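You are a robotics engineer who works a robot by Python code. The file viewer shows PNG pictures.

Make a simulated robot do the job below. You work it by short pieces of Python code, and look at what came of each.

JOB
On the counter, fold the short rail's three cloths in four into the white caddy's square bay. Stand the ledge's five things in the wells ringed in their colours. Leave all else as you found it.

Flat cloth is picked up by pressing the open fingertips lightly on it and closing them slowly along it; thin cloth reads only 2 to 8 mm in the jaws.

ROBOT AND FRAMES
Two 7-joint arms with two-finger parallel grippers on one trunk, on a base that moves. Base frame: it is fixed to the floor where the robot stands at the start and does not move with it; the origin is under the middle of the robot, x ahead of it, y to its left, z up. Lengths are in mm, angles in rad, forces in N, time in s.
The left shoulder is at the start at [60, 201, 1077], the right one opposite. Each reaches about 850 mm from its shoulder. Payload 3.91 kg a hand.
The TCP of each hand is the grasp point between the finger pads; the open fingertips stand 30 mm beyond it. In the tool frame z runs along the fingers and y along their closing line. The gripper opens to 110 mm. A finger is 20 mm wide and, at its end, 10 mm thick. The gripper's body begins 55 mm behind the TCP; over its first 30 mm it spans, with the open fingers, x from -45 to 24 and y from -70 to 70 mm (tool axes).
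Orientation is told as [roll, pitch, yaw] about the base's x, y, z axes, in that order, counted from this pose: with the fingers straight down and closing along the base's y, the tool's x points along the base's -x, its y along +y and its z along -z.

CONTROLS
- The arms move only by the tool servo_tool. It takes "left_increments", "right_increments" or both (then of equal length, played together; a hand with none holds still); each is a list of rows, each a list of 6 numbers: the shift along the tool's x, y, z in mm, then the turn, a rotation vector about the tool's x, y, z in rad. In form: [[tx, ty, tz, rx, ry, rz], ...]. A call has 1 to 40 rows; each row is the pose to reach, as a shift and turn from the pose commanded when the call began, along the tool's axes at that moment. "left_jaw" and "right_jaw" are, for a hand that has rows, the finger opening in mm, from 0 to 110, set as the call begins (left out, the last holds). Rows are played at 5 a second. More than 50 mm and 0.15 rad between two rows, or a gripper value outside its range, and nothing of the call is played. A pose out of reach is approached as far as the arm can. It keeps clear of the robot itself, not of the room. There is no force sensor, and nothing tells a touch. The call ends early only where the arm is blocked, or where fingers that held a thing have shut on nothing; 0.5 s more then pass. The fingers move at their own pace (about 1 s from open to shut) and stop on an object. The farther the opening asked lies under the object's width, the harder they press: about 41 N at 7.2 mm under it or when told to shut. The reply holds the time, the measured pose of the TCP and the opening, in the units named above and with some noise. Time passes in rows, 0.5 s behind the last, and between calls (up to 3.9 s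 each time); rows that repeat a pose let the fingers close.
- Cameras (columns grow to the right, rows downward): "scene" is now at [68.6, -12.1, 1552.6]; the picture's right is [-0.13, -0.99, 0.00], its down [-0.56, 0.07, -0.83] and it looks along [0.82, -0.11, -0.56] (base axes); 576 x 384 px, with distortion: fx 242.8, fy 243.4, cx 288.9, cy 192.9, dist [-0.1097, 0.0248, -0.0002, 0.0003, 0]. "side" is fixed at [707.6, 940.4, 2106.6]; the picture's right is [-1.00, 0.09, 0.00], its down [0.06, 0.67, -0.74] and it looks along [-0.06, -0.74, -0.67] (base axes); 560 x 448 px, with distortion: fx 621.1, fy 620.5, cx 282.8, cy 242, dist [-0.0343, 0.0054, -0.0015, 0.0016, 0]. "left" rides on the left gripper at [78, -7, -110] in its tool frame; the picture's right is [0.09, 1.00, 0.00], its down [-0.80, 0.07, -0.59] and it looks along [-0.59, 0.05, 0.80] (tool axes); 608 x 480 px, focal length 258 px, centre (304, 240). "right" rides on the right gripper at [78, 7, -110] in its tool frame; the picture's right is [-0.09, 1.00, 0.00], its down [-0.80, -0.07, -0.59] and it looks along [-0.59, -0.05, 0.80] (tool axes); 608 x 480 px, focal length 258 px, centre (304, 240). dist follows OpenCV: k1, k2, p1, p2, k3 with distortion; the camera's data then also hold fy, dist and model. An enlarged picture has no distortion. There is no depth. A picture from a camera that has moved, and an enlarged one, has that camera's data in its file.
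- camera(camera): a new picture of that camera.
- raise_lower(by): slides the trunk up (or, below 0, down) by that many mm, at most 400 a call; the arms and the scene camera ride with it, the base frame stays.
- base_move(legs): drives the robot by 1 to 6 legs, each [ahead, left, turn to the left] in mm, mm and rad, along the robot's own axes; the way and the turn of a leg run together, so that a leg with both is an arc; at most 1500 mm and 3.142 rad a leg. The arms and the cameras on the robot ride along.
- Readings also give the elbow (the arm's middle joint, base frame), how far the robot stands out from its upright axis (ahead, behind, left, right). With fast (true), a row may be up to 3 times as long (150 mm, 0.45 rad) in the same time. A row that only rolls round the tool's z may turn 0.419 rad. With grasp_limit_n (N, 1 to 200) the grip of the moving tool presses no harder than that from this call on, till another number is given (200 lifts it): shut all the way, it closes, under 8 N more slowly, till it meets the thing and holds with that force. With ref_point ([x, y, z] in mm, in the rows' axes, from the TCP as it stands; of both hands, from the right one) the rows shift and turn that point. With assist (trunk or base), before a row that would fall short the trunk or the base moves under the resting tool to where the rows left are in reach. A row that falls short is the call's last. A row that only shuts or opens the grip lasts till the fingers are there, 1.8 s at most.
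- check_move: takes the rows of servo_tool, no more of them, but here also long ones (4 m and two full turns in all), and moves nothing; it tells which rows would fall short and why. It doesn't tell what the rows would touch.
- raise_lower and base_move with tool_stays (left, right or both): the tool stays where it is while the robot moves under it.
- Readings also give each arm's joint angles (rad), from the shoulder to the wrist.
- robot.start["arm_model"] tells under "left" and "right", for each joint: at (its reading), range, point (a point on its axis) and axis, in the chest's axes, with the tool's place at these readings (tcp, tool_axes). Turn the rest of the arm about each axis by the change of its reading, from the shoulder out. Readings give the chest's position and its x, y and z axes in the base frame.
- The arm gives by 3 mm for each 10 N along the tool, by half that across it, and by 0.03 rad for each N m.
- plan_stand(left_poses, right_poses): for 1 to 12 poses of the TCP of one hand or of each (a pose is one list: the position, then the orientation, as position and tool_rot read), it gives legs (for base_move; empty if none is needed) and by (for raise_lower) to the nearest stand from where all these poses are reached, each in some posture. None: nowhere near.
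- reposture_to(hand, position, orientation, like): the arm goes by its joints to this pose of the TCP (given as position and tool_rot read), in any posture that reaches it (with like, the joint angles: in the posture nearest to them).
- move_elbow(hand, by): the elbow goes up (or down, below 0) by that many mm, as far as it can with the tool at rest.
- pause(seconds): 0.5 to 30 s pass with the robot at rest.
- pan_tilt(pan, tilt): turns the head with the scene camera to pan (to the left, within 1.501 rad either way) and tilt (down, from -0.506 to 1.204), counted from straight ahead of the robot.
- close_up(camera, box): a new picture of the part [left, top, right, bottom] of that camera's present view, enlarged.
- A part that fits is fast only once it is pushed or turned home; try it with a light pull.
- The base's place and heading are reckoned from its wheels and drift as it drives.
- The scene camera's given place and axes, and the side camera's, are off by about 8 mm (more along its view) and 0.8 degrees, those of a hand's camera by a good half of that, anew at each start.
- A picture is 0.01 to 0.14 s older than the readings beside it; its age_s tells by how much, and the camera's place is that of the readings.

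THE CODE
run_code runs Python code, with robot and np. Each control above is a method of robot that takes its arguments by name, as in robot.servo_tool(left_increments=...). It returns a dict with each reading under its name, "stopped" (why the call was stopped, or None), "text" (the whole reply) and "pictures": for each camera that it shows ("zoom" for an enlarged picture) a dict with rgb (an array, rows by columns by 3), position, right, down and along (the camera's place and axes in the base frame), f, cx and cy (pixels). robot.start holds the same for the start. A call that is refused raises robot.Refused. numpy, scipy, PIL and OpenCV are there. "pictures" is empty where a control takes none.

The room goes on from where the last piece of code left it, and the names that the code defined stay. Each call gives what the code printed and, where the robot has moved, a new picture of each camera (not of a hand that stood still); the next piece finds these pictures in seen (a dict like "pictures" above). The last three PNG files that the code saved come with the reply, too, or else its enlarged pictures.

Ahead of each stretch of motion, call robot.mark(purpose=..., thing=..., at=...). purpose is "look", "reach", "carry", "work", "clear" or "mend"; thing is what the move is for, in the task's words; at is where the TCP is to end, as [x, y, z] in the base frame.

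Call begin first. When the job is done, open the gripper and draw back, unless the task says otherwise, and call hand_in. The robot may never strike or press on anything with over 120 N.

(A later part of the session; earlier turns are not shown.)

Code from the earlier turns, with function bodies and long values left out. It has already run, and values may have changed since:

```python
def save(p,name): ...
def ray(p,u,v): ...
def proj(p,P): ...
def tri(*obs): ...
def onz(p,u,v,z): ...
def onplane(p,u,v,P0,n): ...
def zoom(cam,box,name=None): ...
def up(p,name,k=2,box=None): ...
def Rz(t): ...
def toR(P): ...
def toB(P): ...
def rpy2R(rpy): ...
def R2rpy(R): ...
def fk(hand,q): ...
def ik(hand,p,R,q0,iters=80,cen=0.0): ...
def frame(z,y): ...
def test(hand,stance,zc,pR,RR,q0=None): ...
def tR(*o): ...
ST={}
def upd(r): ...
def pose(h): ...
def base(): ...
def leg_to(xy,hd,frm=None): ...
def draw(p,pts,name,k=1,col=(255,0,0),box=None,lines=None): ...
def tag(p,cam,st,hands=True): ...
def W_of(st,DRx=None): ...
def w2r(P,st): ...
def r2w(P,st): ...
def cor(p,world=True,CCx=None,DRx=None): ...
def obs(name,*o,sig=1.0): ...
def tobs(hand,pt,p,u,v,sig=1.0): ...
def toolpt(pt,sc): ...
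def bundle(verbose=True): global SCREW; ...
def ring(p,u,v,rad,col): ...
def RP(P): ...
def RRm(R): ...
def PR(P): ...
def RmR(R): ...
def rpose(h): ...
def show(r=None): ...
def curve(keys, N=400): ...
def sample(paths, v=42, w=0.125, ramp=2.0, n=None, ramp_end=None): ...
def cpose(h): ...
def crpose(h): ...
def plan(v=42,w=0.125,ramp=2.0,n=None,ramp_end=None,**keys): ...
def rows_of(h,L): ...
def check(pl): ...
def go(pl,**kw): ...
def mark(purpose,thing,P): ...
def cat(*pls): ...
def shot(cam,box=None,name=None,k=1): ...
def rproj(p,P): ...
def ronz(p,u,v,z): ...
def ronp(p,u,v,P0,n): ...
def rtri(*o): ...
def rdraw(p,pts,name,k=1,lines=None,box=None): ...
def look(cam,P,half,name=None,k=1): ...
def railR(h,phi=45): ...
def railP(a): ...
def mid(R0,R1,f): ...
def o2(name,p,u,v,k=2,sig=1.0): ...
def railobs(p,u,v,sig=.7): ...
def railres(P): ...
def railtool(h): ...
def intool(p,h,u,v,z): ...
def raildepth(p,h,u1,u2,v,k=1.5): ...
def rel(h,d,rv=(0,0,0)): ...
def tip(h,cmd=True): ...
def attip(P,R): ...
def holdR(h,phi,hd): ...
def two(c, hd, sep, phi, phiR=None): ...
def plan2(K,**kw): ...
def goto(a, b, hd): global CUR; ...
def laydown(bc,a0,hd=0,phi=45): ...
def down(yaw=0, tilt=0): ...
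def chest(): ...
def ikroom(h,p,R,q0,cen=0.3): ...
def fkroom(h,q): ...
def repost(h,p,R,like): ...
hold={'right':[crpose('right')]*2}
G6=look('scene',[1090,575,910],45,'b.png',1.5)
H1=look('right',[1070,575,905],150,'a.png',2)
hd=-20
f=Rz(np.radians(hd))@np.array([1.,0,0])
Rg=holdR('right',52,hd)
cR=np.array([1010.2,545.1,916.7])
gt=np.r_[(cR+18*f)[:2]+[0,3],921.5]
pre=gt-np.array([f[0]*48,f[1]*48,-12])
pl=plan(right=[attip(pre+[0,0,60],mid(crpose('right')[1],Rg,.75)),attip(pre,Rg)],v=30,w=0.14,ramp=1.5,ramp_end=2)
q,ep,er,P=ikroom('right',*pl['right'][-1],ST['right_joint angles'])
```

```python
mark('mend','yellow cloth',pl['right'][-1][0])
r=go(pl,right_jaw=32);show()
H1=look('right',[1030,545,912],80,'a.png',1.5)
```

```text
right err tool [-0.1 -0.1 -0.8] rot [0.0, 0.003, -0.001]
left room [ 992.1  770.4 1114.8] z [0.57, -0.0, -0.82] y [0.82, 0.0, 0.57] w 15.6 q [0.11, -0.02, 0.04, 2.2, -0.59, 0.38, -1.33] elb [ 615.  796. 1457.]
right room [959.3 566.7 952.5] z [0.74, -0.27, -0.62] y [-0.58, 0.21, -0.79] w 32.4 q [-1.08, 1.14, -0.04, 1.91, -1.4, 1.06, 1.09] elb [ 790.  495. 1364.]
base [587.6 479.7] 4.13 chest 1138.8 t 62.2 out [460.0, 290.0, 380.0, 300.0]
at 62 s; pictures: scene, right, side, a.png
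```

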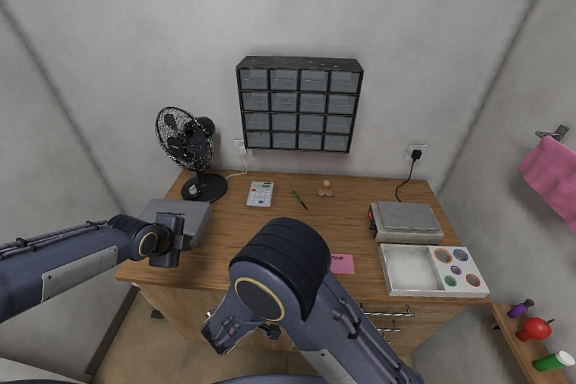

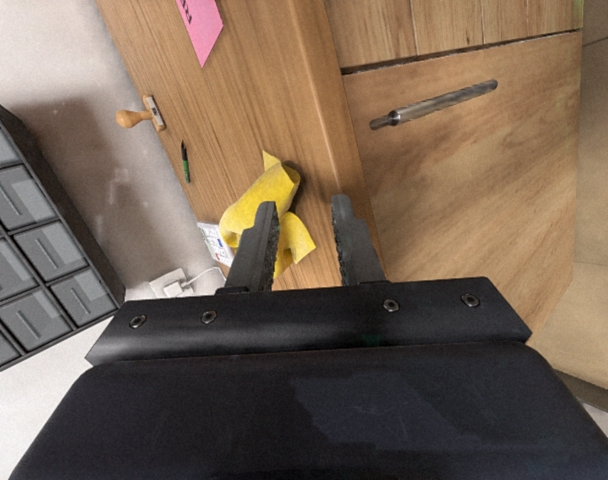

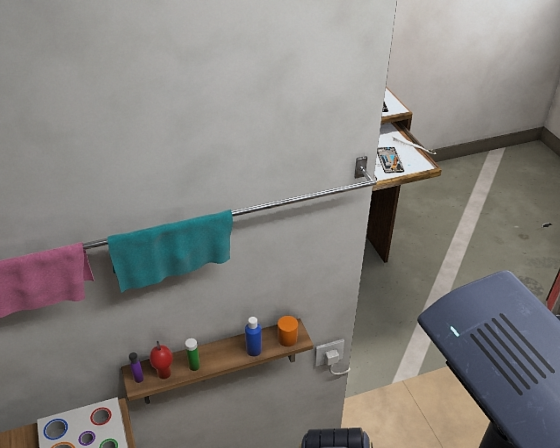

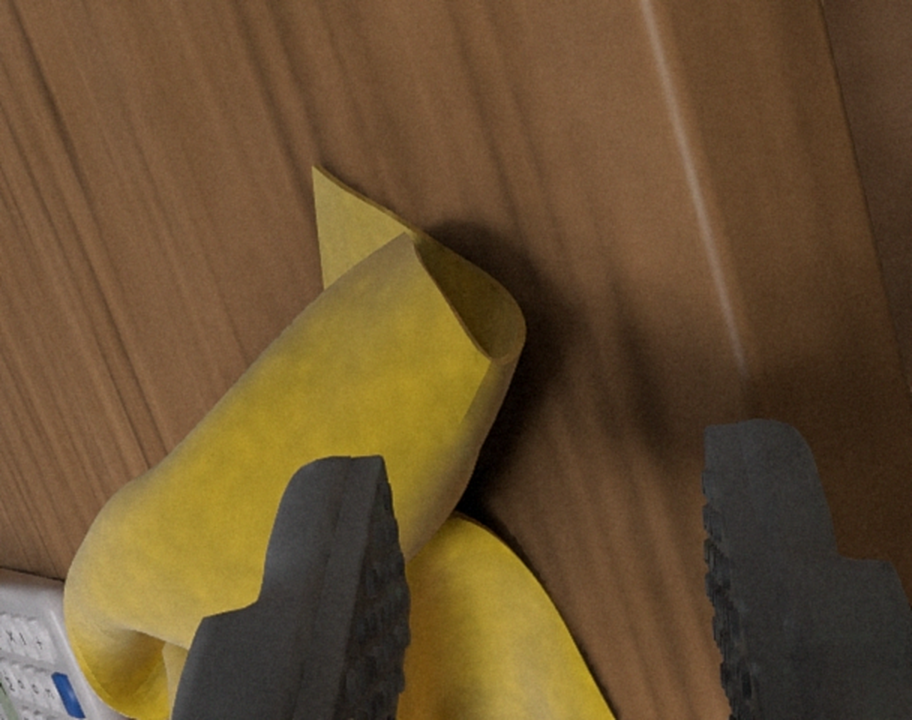

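```python
c0=ronz(H1,315/1.5,168/1.5,901);e1=ronz(H1,410/1.5,228/1.5,901);e2=ronz(H1,325/1.5,288/1.5,901);print(c0,e1,e2)
c0=np.array([1074.3,513.8,901]);
a1=ronz(G6,549/1.5,416/1.5,901)-c0;a2=ronz(G6,527/1.5,308/1.5,901)-c0;print(a1,a2)
dg=a1/np.linalg.norm(a1)+a2/np.linalg.norm(a2);dg/=np.linalg.norm(dg);yw=np.degrees(np.arctan2(dg[1],dg[0]));print(yw)
Rc=down(yw)
pl=plan(right=[attip([1000,520,975],mid(crpose('right')[1],Rc,.35)),attip(c0+dg*2+[0,0,70],Rc),attip(c0+dg*5+[0,0,32],Rc)],v=30,w=0.13,ramp=1.5,ramp_end=2)
check(pl);print([(p+30*R[:,2]).round().tolist() for p,R in pl['right']])
mark('mend','yellow cloth',pl['right'][-1][0])
r=go(pl,right_jaw=21);show()
H1=look('right',c0+dg*10,80,'a.png',1.5)
```

```text
[1072.9  513.9  901. ] [1049.7  526.7  901. ] [1084.2  532.2  901. ]
[-26.5  15.3   0. ] [14.7 27.2  0. ]
105.76437553941605
11 rows: every row is in reach
[[984.0, 554.0, 938.0], [991.0, 544.0, 948.0], [999.0, 535.0, 958.0], [1008.0, 528.0, 965.0], [1018.0, 523.0, 969.0], [1029.0, 520.0, 972.0], [1041.0, 518.0, 971.0], [1054.0, 518.0, 968.0], [1067.0, 517.0, 959.0], [1073.0, 518.0, 940.0], [1073.0, 519.0, 933.0]]
right err tool [ 0.5  0.  -0.4] rot [-0.004, 0.003, 0.003]
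left room [ 992.1  770.  1114.9] z [0.57, 0.0, -0.82] y [0.82, 0.0, 0.57] w 15.6 q [0.11, -0.02, 0.04, 2.2, -0.58, 0.38, -1.33] elb [ 614.  795. 1457.]
right room [1073.1  518.1  963.4] z [-0.0, -0.0, -1.0] y [-0.96, -0.27, 0.0] w 20.4 q [-0.22, 0.98, 0.36, 1.49, -0.75, 1.01, -0.82] elb [ 934.  292. 1335.]
base [587.6 479.7] 4.13 chest 1138.8 t 64.7 out [550.0, 290.0, 380.0, 290.0]
at 65 s; pictures: scene, right, side, a.png
```

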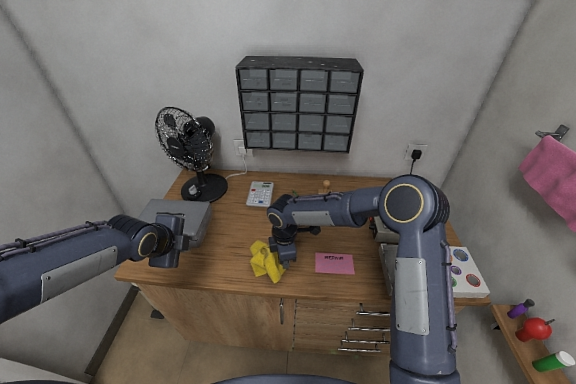

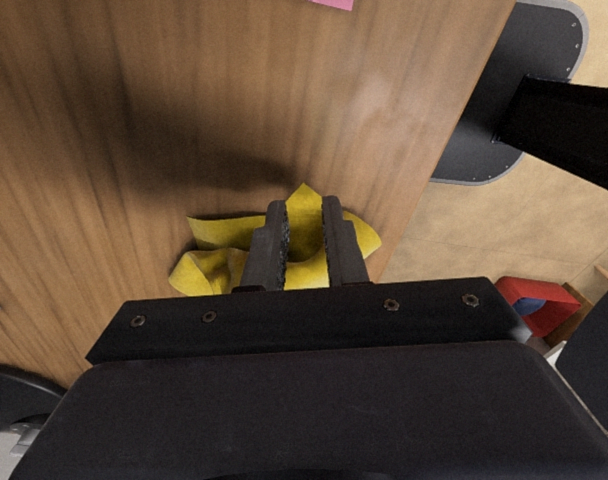

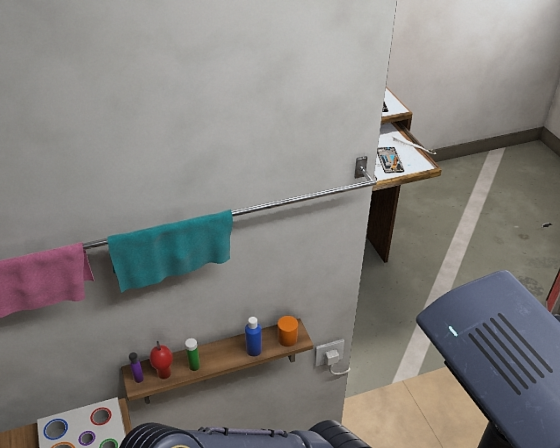

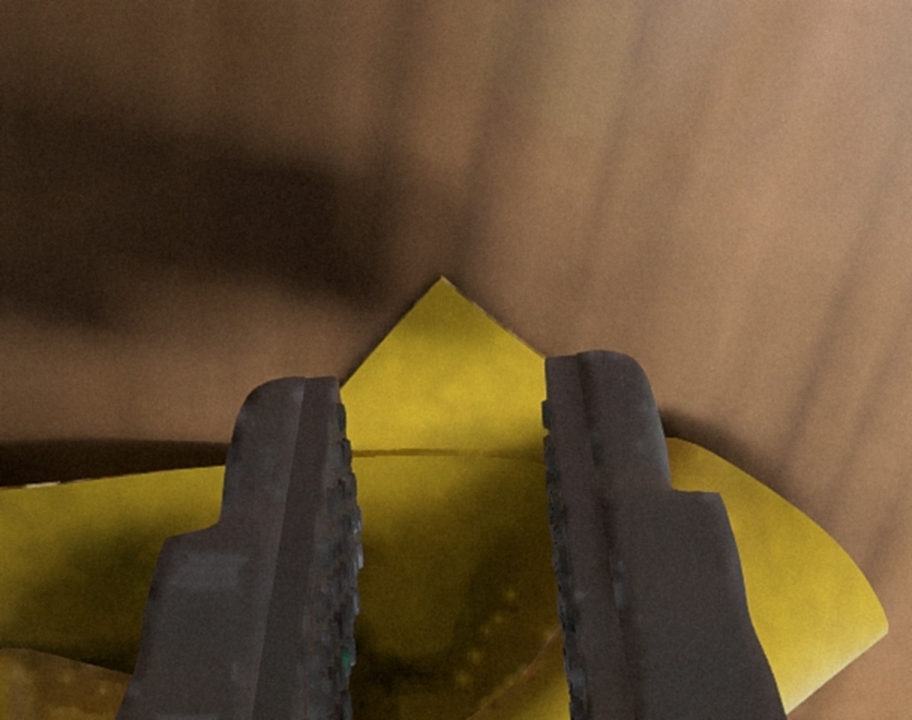

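```python
H2=shot('right',[150,180,290,300],'a.png',1.5);G7=look('scene',[1140,570,910],30,'b.png',1.5)
print(ronz(H1,443/1.5,277/1.5,901),[ronz(H1,450/1.5,455/1.5,z) for z in (902,905,908)])
```

```text
[1075.1  512.6  901. ] [array([1069.8,  536.8,  902. ]), array([1070.1,  535.1,  905. ]), array([1070.5,  533.4,  908. ])]
at 65 s; pictures: a.png, b.png
```

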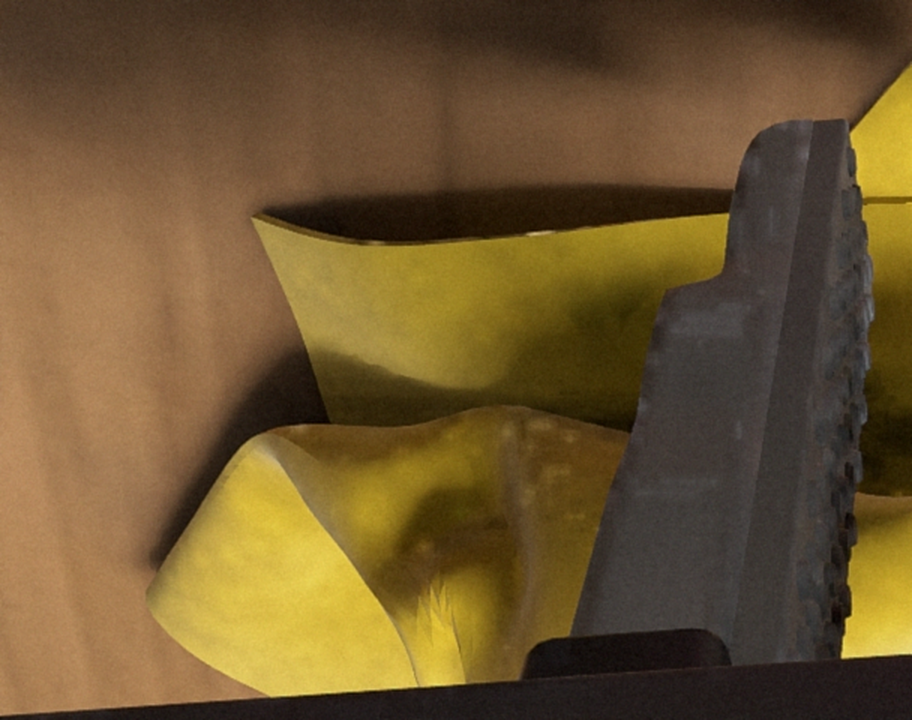

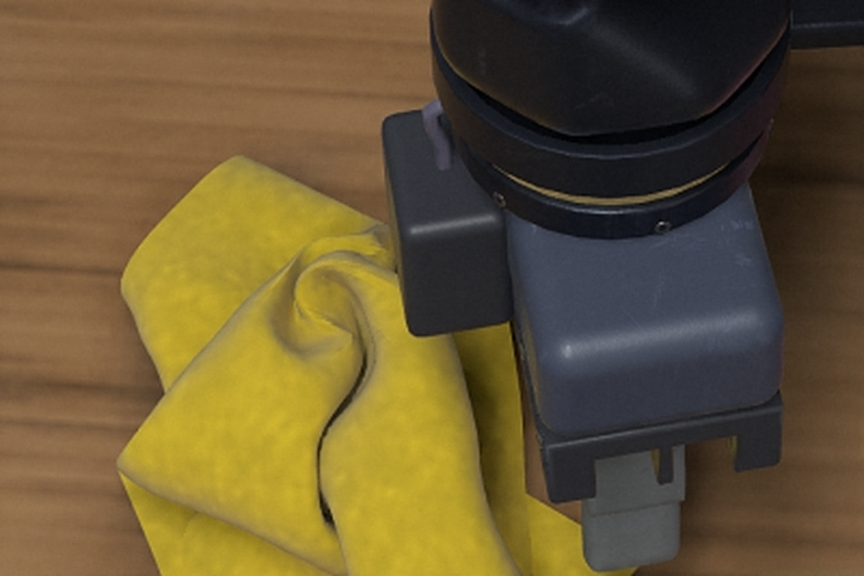

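```python
c0=np.array([1075.1,512.6,0]);pc=c0+dg*11.5+[0,0,898.0]
pl=plan(right=[attip(pc,Rc)],v=14,ramp=1,ramp_end=3)
mark('mend','yellow cloth',pl['right'][-1][0])
r=go(pl);print(tip('right',False))
H1=shot('right',[234,140,374,250],'a.png',1.2)
r=go({'right':[crpose('right')]},right_jaw=0,grasp_limit_n=7.5);print(tip('right',False),ST['right_width'])
H2=shot('right',[234,140,374,250],'b.png',1.2)
```

```text
right err tool [ 0.3 -0.1 -2.9] rot [0.002, 0.003, 0.003]
[1072.2  523.4  900.9]
right err tool [ 0.  -0.9 -2.9] rot [-0.002, -0.003, 0.003]
[1072.7  523.9  900.9] 0.0
at 68 s; pictures: scene, right, side, a.png, b.png
```

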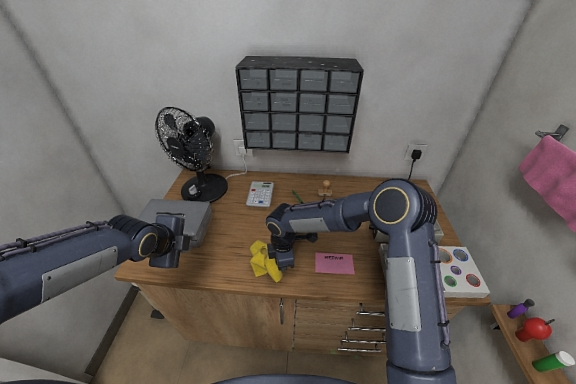

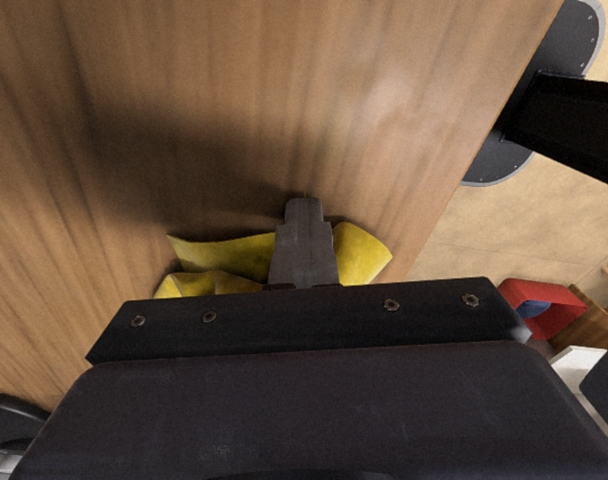

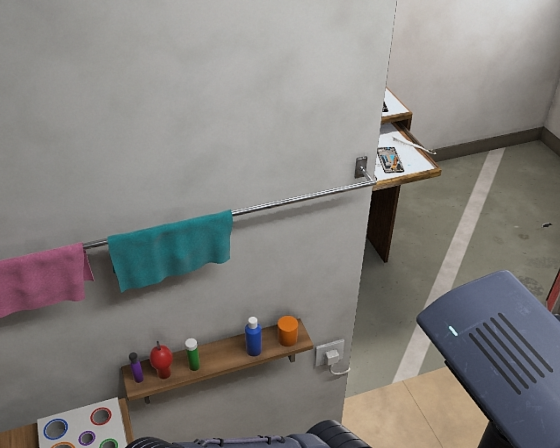

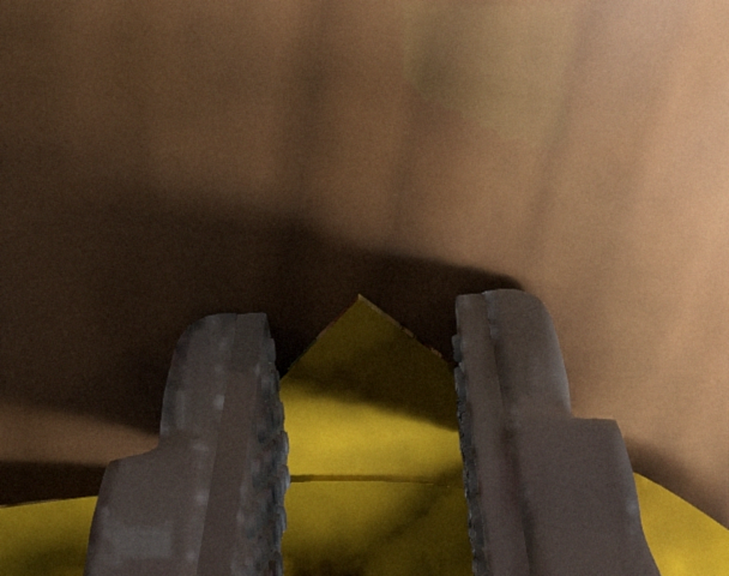

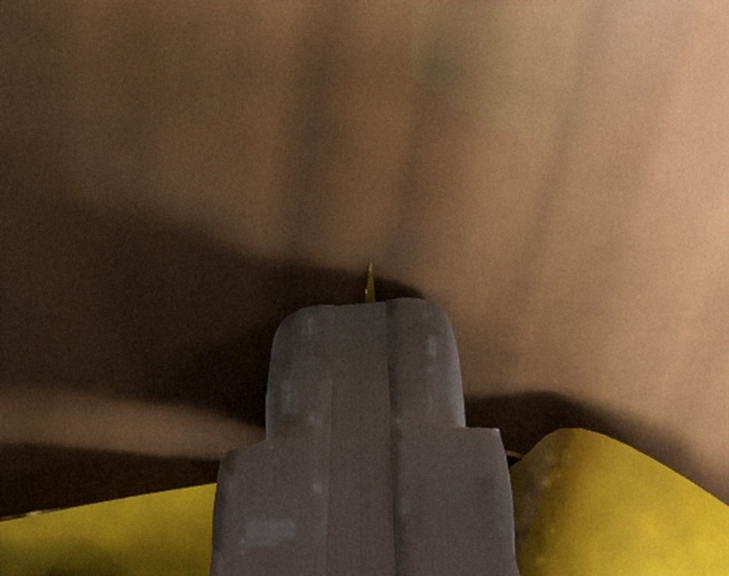

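```python
t0_=tip('right')
pl=plan(right=[attip(t0_+[0,-2,14],Rc),attip(t0_+[-12,-42,32],Rc)],v=12,ramp=2,ramp_end=2)
mark('mend','yellow cloth',pl['right'][-1][0])
r=go(pl);print(tip('right',False),ST['right_width'])
H2=shot('right',[164,140,444,300],'b.png',1.5);G7=look('scene',[1090,550,910],40,'a.png',1.5)
```

```text
right err tool [ 0.8 -0.3 -0.3] rot [-0.003, -0.003, 0.003]
[1060.4  481.   930.3] 0.0
at 70 s; pictures: scene, right, side, b.png, a.png
```

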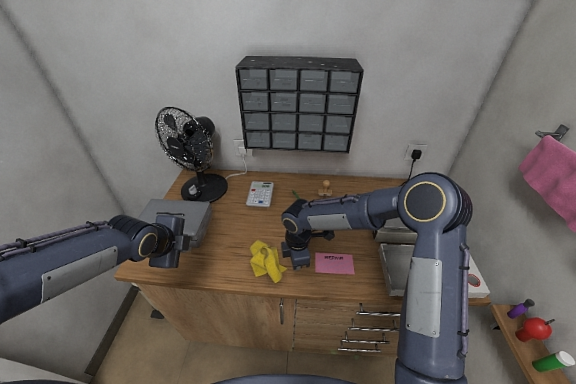

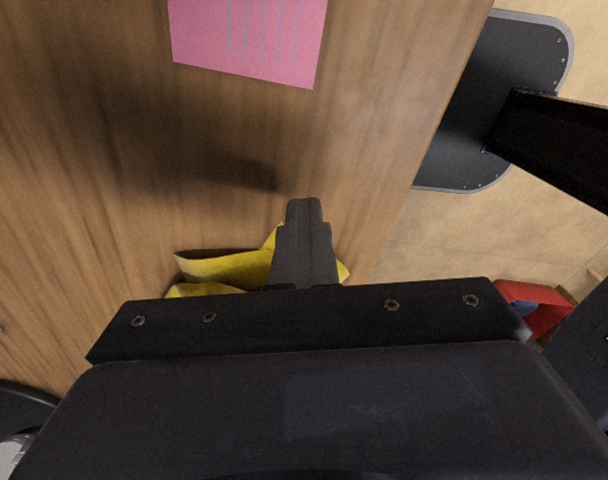

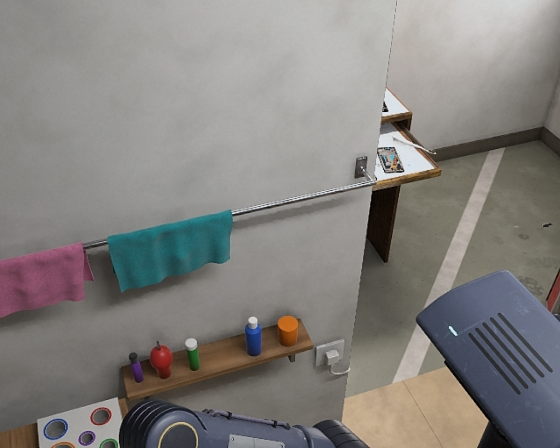

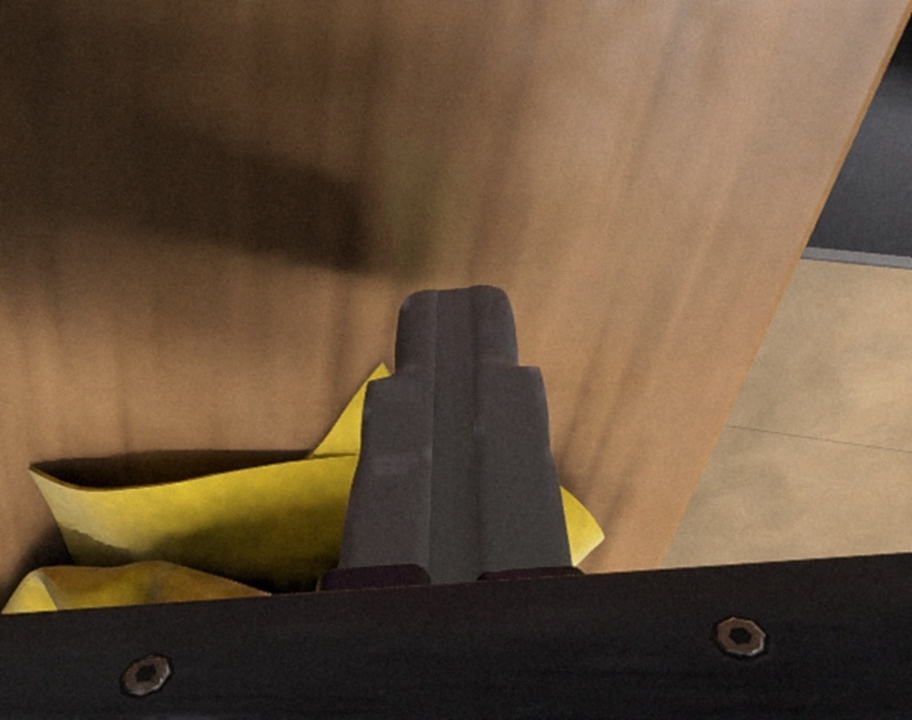

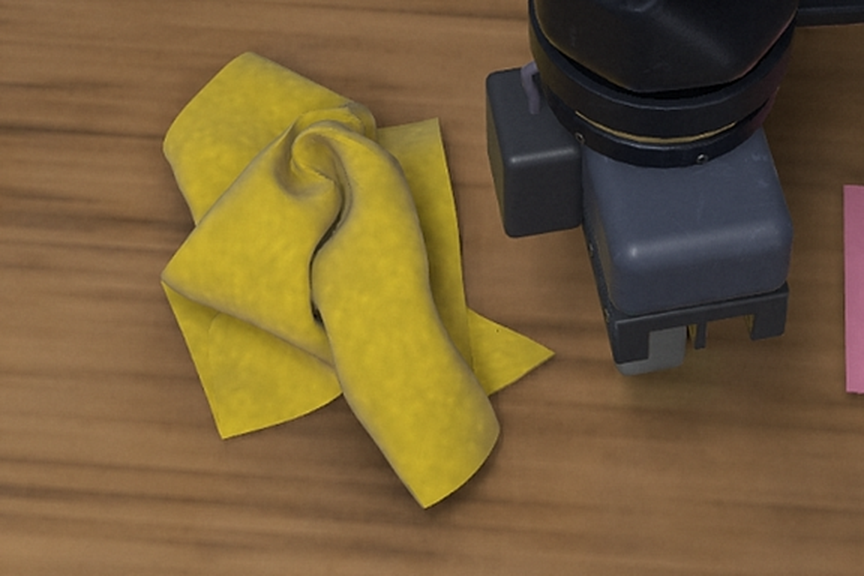

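```python
C1c,e=rtri((G7,439/1.5,118/1.5),(H2,31/1.5,467/1.5));print(C1c,e)
# edge S: intersect the scene's edge line with the hand camera's
for (u,v) in[(100,488),(200,474),(300,460)]:
    best=None
    for t in np.linspace(0,1,60):
        uu=np.interp(t,[0,.5,1],[439,458,467]);vv=118+t*187
        X,e=rtri((G7,uu/1.5,vv/1.5),(H2,u/1.5,v/1.5))
        if best is None or e[0]<best[1][0]: best=(X,e)
    print(best)
print('hem',ronz(G7,378/1.5,127/1.5,902))
for z in (915,925,935): print('pile flank',ronz(G7,400/1.5,168/1.5,z),ronz(G7,425/1.5,255/1.5,z))
```

```text
[1159.4  556.4  899.7] [0.7, 0.7]
(array([1138.2,  551.3,  909.2]), [0.1, 0.1])
(array([1114.5,  544.7,  906.8]), [0.1, 0.1])
(array([1090.8,  540. ,  902.1]), [0.1, 0.1])
hem [1153.3  576.6  902. ]
pile flank [1128.4  565.5  915. ] [1096.2  553.5  915. ]
pile flank [1121.3  564.2  925. ] [1089.7  552.4  925. ]
pile flank [1114.3  563.   935. ] [1083.1  551.3  935. ]
at 70 s; pictures: none, as the robot has not moved
```

```python
eS=np.array([-0.968,-0.25,0]);eH=np.array([-0.25,0.968,0]);Rc=down(104.5)
pc=np.r_[C1c[:2],0]+20*eS+7.5*eH+[0,0,898.6]
pl=plan(right=[attip(pc-26*eH+[0,0,42],Rc),attip(pc-1*eH+[0,0,20],Rc),attip(pc,Rc)],v=20,ramp=1.5,ramp_end=5)
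print([(p+30*R[:,2]).round().tolist() for p,R in pl['right']])
mark('mend','yellow cloth',pl['right'][-1][0])
r=go(pl,right_jaw=28);print(tip('right',False))
H1=shot('right',[214,140,394,280],'a.png',1.2)
```

```text
[[1065.0, 485.0, 931.0], [1079.0, 494.0, 932.0], [1095.0, 504.0, 934.0], [1110.0, 514.0, 935.0], [1124.0, 525.0, 935.0], [1138.0, 537.0, 934.0], [1141.0, 549.0, 926.0], [1139.0, 556.0, 915.0], [1138.0, 558.0, 906.0], [1138.0, 559.0, 900.0], [1138.0, 559.0, 899.0]]
right err tool [ 0.1  0.4 -4. ] rot [0.0, 0.002, -0.003]
[1137.9  558.5  902.6]
at 72 s; pictures: scene, right, side, a.png
```

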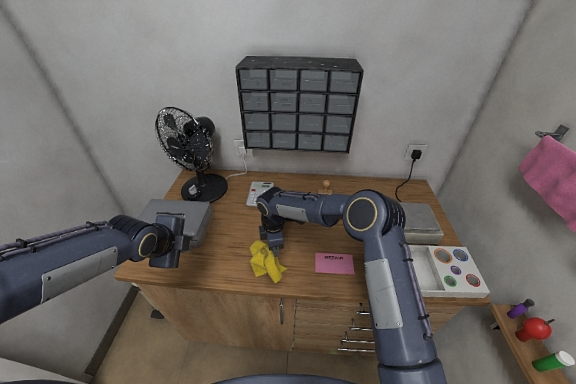

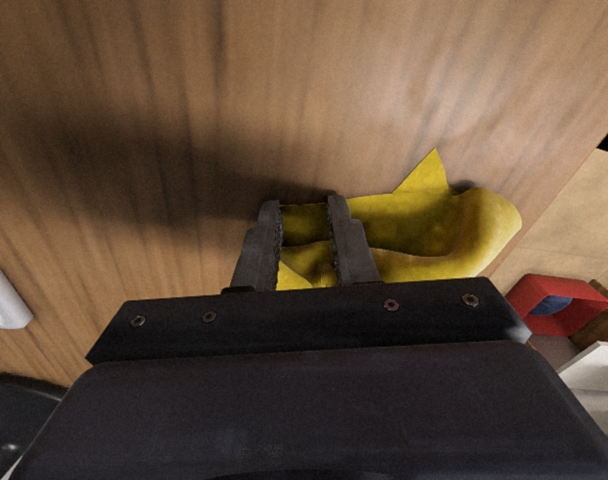

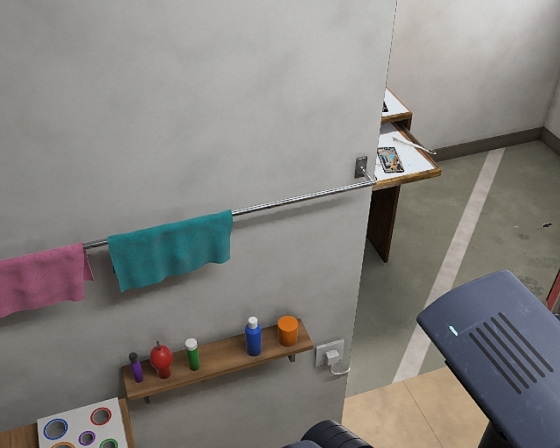

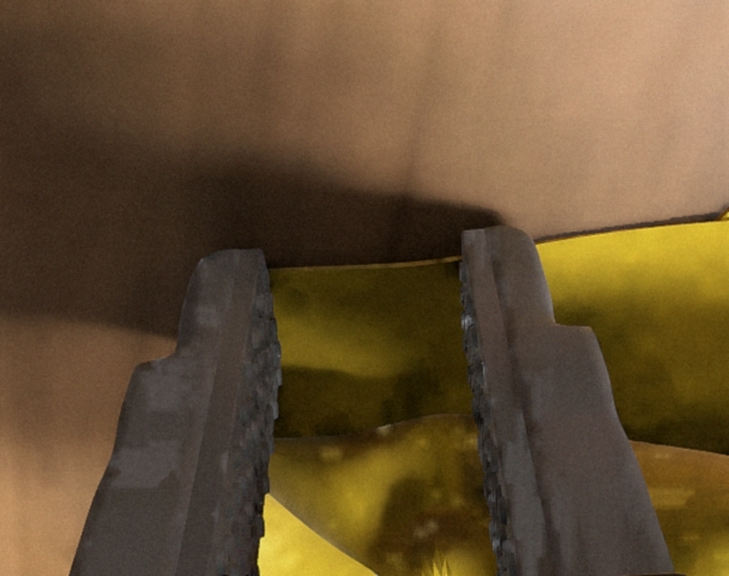

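```python
r=go({'right':[rel('right',[0,0,-1.2])]},right_jaw=0,grasp_limit_n=7.5);print(tip('right',False),ST['right_width'])
H2=shot('right',[214,140,394,280],'a.png',1.2)
```

```text
right err tool [ 0.   0.  -2.7] rot [-0.005, -0.004, -0.001]
[1138.   558.8  902.5] 2.7
at 75 s; pictures: scene, right, side, a.png
```

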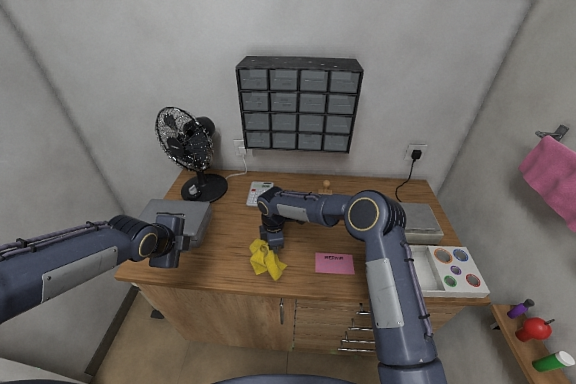

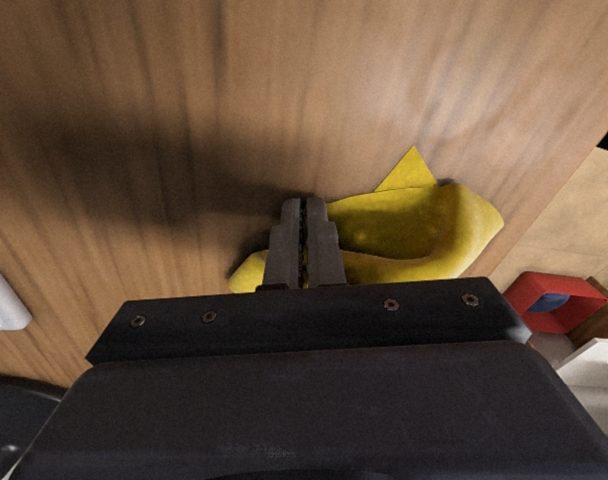

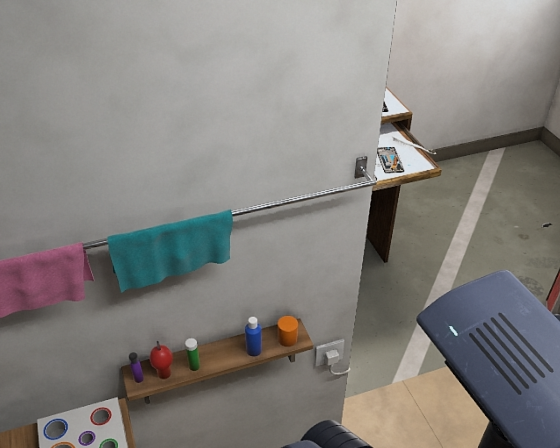

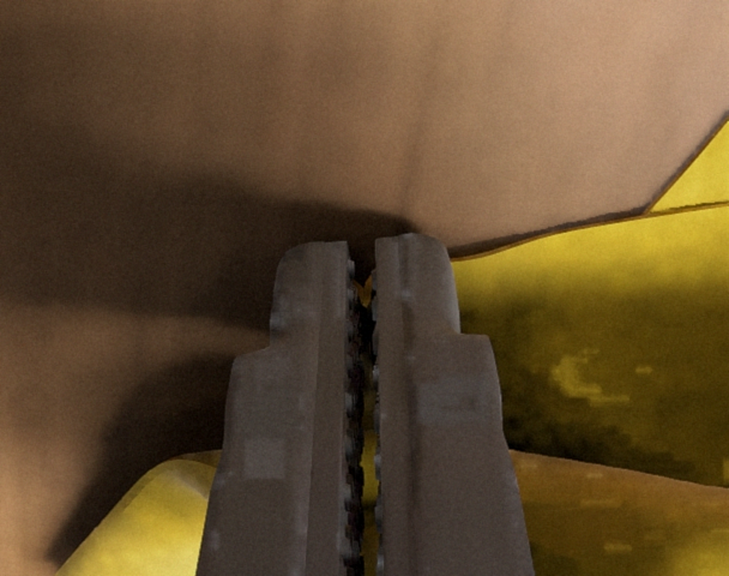

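```python
t0_=tip('right')
pl=plan(right=[attip(t0_+[0,0,60],Rc),attip([1110,540,1150],holdR('right',10,10)),attip([1100,500,1290],holdR('right',25,5))],v=38,ramp=5,ramp_end=4)
check(pl)
mark('mend','yellow cloth',pl['right'][-1][0])
r=go(pl,grasp_limit_n=12);show()
G7=look('scene',[1100,510,1100],80,'a.png',1.5);H3=shot('left',None,'b.png',1.5)
```

```text
15 rows: every row is in reach
right err tool [-0.  -0.6 -0.2] rot [0.002, 0.002, -0.001]
left room [ 992.1  769.4 1114.4] z [0.57, 0.0, -0.82] y [0.82, 0.0, 0.57] w 15.6 q [0.11, -0.02, 0.04, 2.2, -0.59, 0.38, -1.32] elb [ 615.  796. 1457.]
right room [1087.8  498.9 1317.6] z [0.42, 0.04, -0.91] y [-0.9, -0.08, -0.42] w 2.4 q [-0.44, 0.5, 0.43, 1.18, -0.75, 1.46, -0.78] elb [ 807.  252. 1443.]
base [587.6 479.7] 4.13 chest 1139.4 t 78.1 out [530.0, 290.0, 380.0, 320.0]
at 79 s; pictures: scene, right, side, a.png, b.png
```

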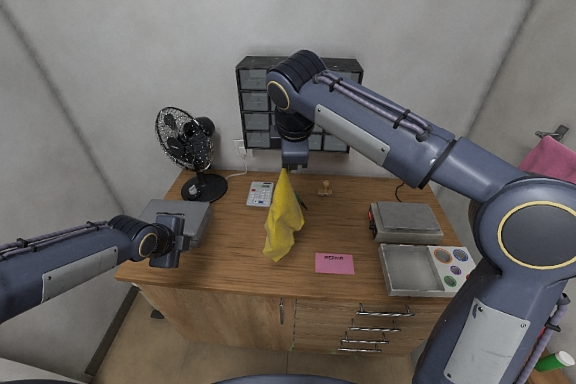

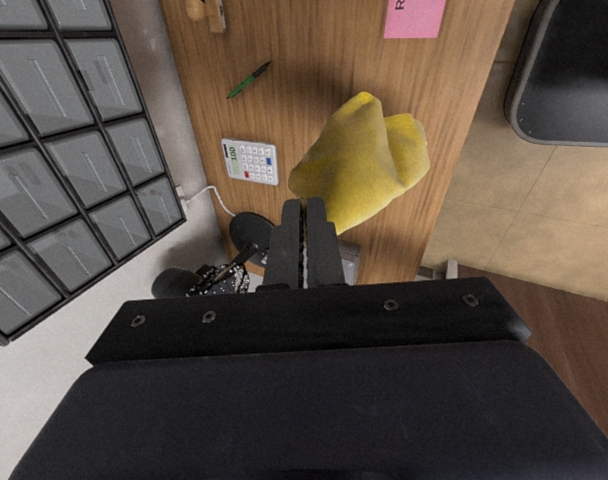

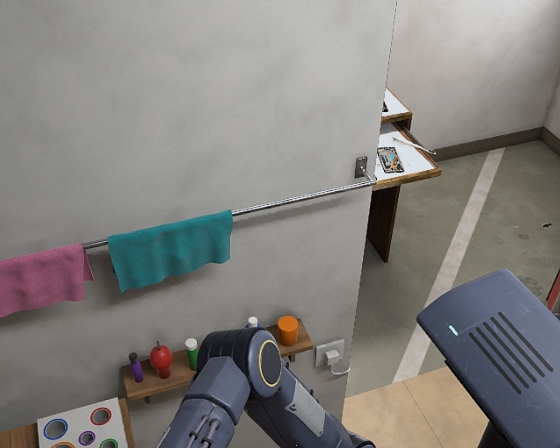

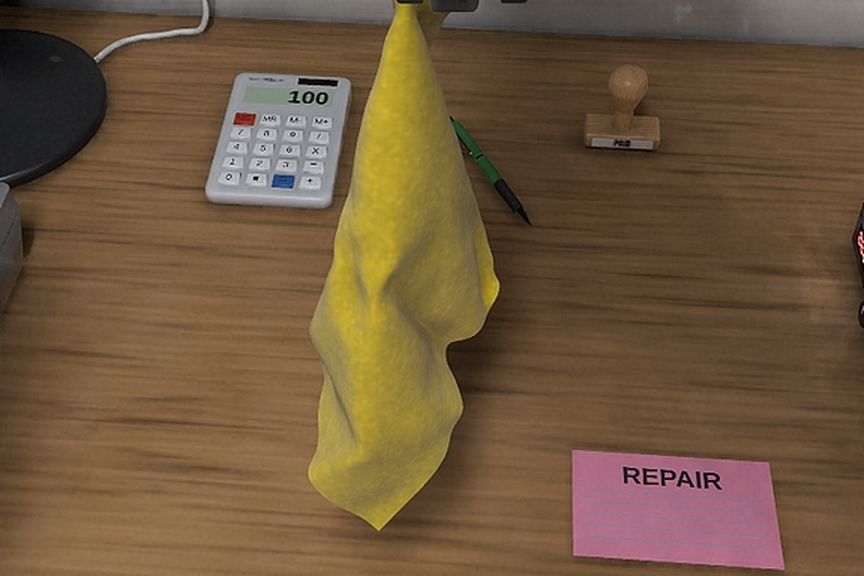

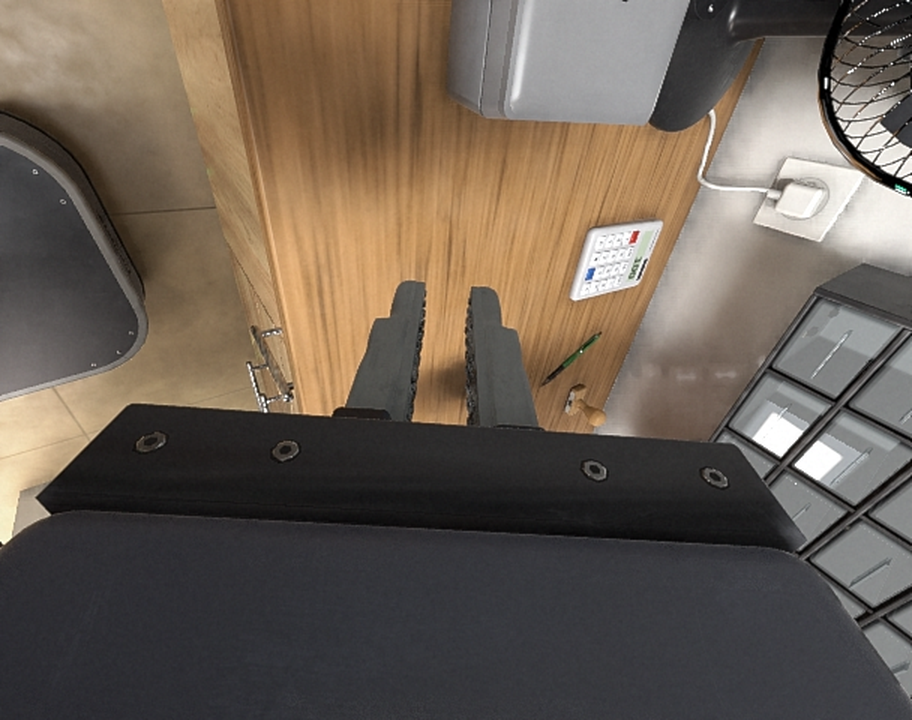

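```python
def aim(az,el,camup=True):
    a,e=np.radians(az),np.radians(el);z=np.array([np.cos(a)*np.cos(e),np.sin(a)*np.cos(e),-np.sin(e)])
    x=np.array([0,0,1.]);x=x-z*(x@z);x/=np.linalg.norm(x);return frame(z,np.cross(z,x))
Rl=aim(-80,18)
pl=plan(left=[attip([1105,650,1090],Rl)],v=36,w=0.13)
check(pl);q,ep,er,P=ikroom('left',*pl['left'][-1],ST['left_joint angles']);print(q,P)
mark('mend','yellow cloth',pl['left'][-1][0])
r=go(pl,left_jaw=45);show()
H3=shot('left',[154,20,454,300],'b.png',1.7)
```

```text
23 rows: every row is in reach
[ 0.2  0.7 -0.1  1.5 -2.2 -1.3 -2.2] [[ 634.2  626.5  988.4]
 [ 630.2  681.5 1139.6]
 [ 690.4  727.7 1207. ]
 [ 830.6  835.4 1364.1]
 [ 906.   846.5 1299.6]
 [1066.2  870.1 1162.6]
 [1077.7  804.6 1141. ]]
left err tool [-0.7  2.2 -2.2] rot [0.015, 0.006, -0.022]
left room [1097.4  679.9 1099.3] z [0.18, -0.94, -0.3] y [-0.98, -0.19, 0.02] w 44.7 q [-2.25, -0.9, -2.19, 1.53, -2.88, -1.02, -1.77] elb [ 777.  958. 1267.]
right room [1087.5  499.2 1317.5] z [0.42, 0.04, -0.91] y [-0.9, -0.08, -0.42] w 2.4 q [-0.44, 0.49, 0.43, 1.18, -0.75, 1.46, -0.78] elb [ 806.  253. 1443.]
base [587.6 479.7] 4.13 chest 1138.9 t 90.7 out [580.0, 290.0, 540.0, 320.0]
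at 91 s; pictures: scene, left, side, b.png
```

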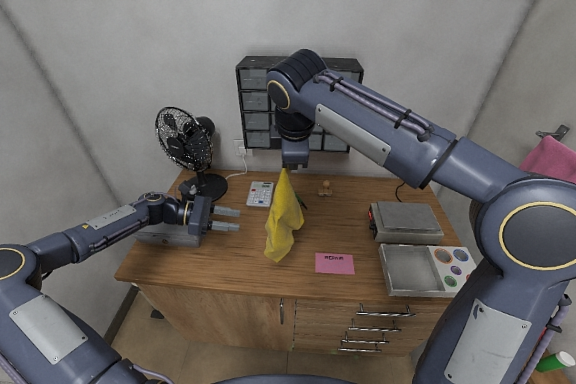

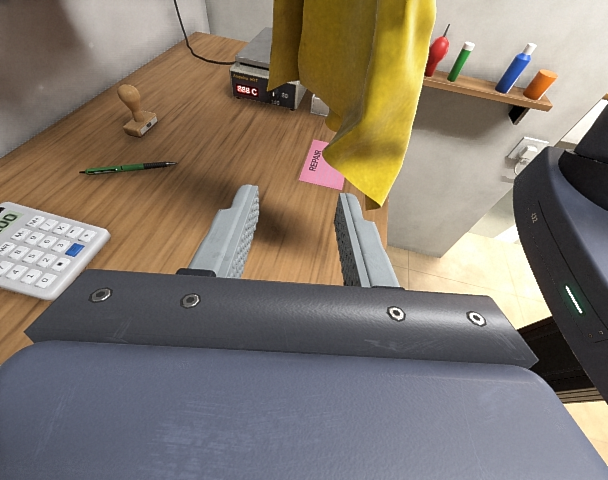

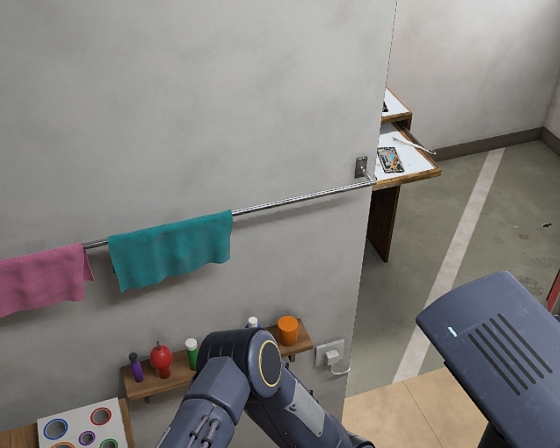

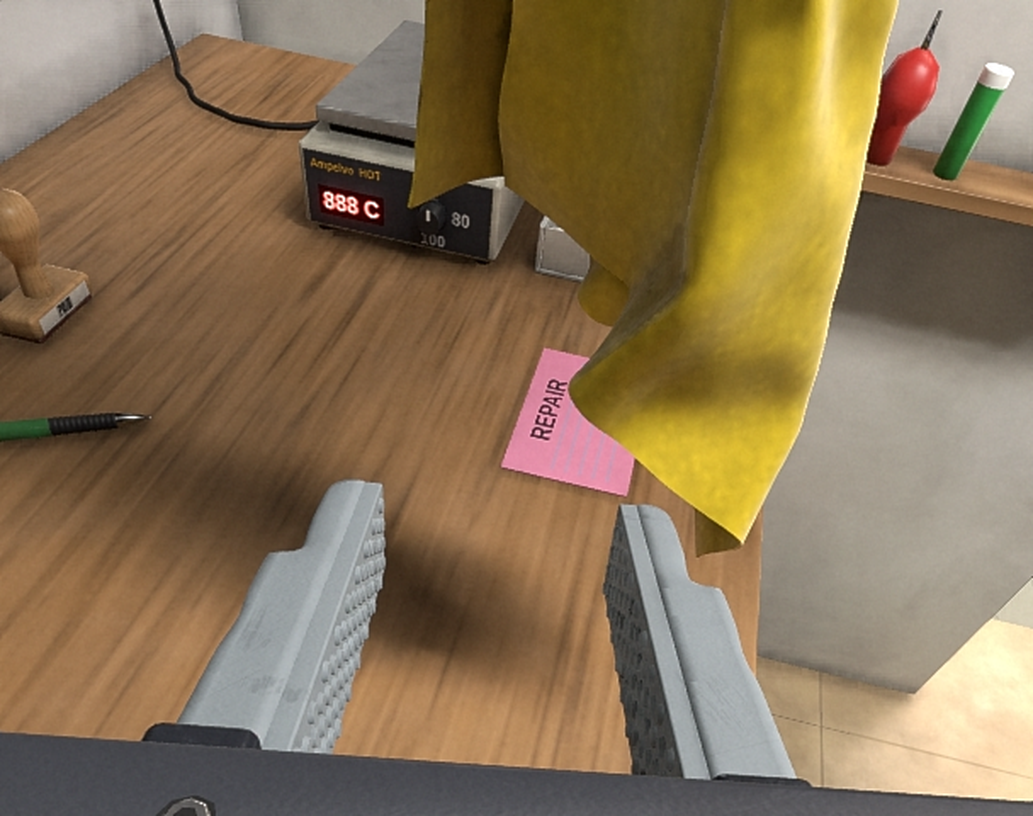

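```python
H4=shot('left',[255,0,445,215],'a.png',1.8);H5=shot('right',[270,80,440,240],'b.png',1.6)
t=tip('right',False)
q=cor(H3);o,d=ray(q,410/1.7,207/1.7);o=toR(o);d=toR(d)
for s_ in(240,270,300,330,360): X=o+d*s_;print(X,np.linalg.norm(X-t).round(),rproj(H5,X)*1.6,rproj(G7,X)*1.5)
```

```text
[1154.8  548.1 1099.8] 204.0 [356.  401.1] [369.8 208.3]
[1163.3  522.2 1087.2] 214.0 [347.  287.8] [416.9 216.1]
[1171.9  496.4 1074.6] 227.0 [337.8 171.8] [462.3 223.7]
[1180.4  470.5 1062. ] 244.0 [328.4  52.8] [506.1 231. ]
[1188.9  444.7 1049.4] 263.0 [318.8 -69.3] [548.4 238.1]
at 91 s; pictures: a.png, b.png
```

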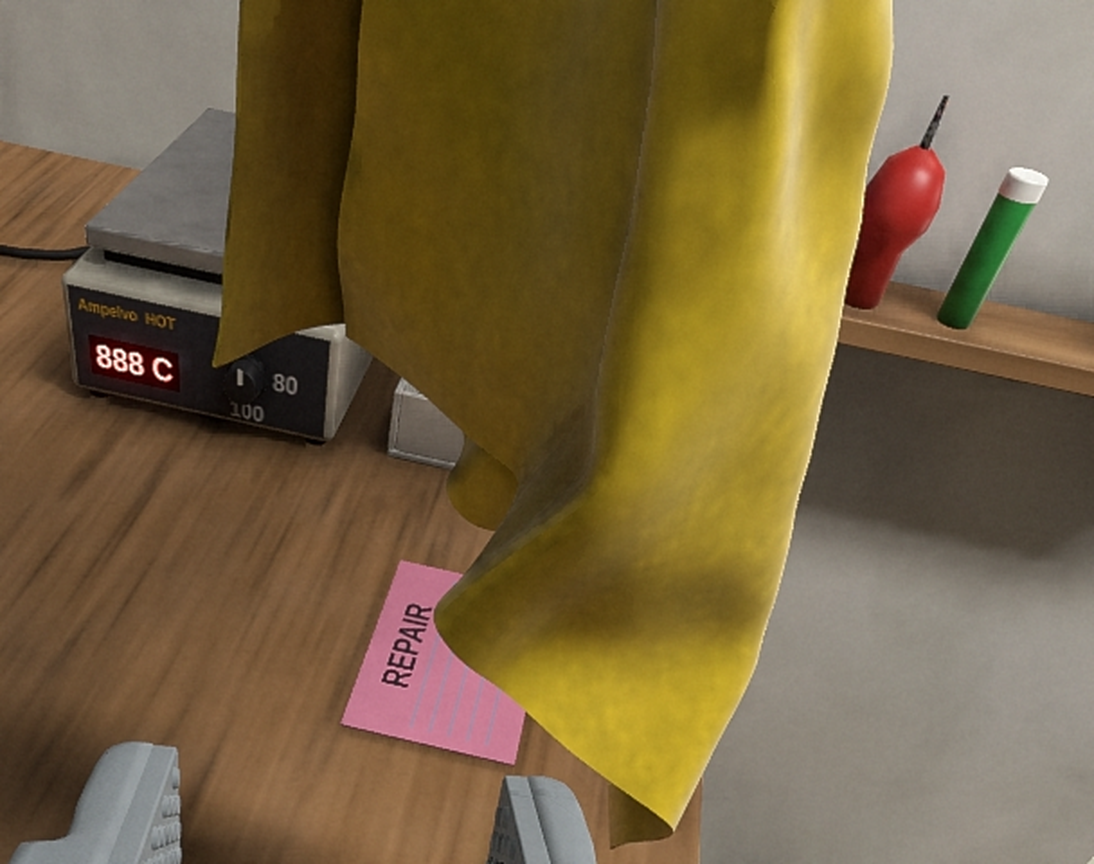

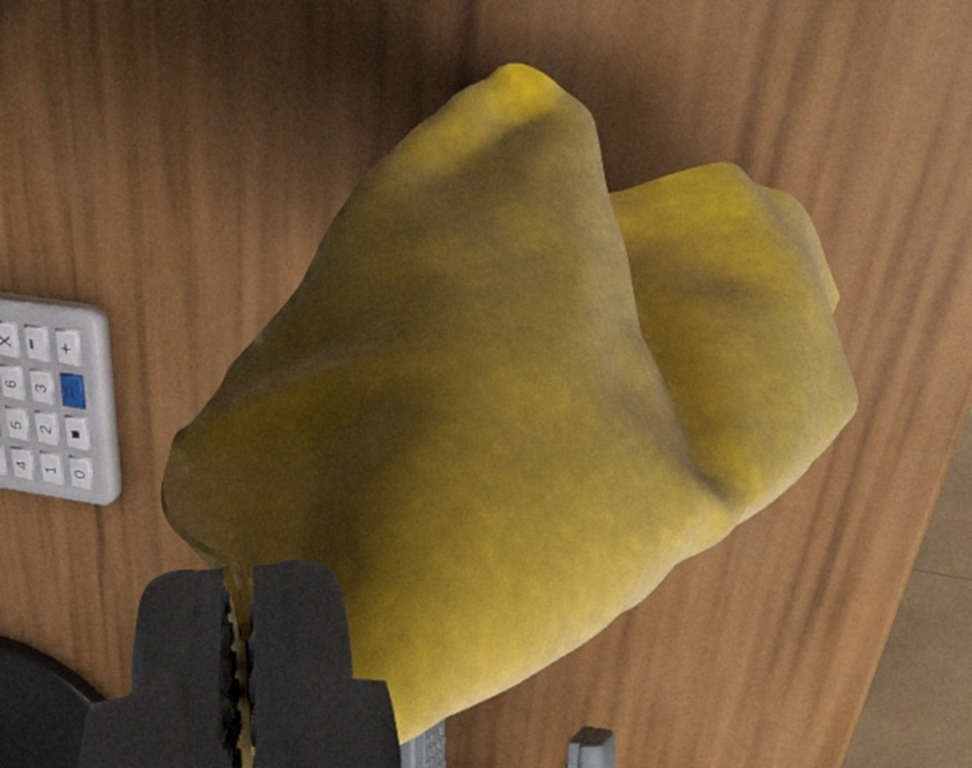

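```python
pl=plan(right=[attip([1090,455,1300],holdR('right',22,103))],v=20,w=0.13,ramp=2,ramp_end=4)
check(pl);q,ep,er,P=ikroom('right',*pl['right'][-1],ST['right_joint angles']);print(q,P[3])
mark('mend','yellow cloth',pl['right'][-1][0])
r=go(pl);show()
G7=look('scene',[1090,490,1090],70,'a.png',1.8);H4=shot('left',[205,0,445,215],'b.png',1.6)
```

```text
17 rows: every row is in reach
[ 0.   0.7  1.   0.8 -0.5  1.8 -2.6] [ 882.4  204.2 1382.3]
right err tool [-0.1  0.3 -0.7] rot [-0.002, 0.0, 0.0]
left room [1097.3  679.6 1099.6] z [0.18, -0.94, -0.3] y [-0.98, -0.2, 0.02] w 44.7 q [-2.25, -0.9, -2.19, 1.54, -2.88, -1.01, -1.77] elb [ 776.  958. 1267.]
right room [1092.6  443.5 1328.4] z [-0.08, 0.36, -0.93] y [0.21, -0.9, -0.37] w 2.1 q [-0.04, 0.65, 0.8, 0.84, -0.4, 1.82, -2.66] elb [ 869.  209. 1395.]
base [587.6 479.7] 4.13 chest 1138.9 t 94.5 out [610.0, 290.0, 540.0, 370.0]
at 95 s; pictures: scene, right, side, a.png, b.png
```

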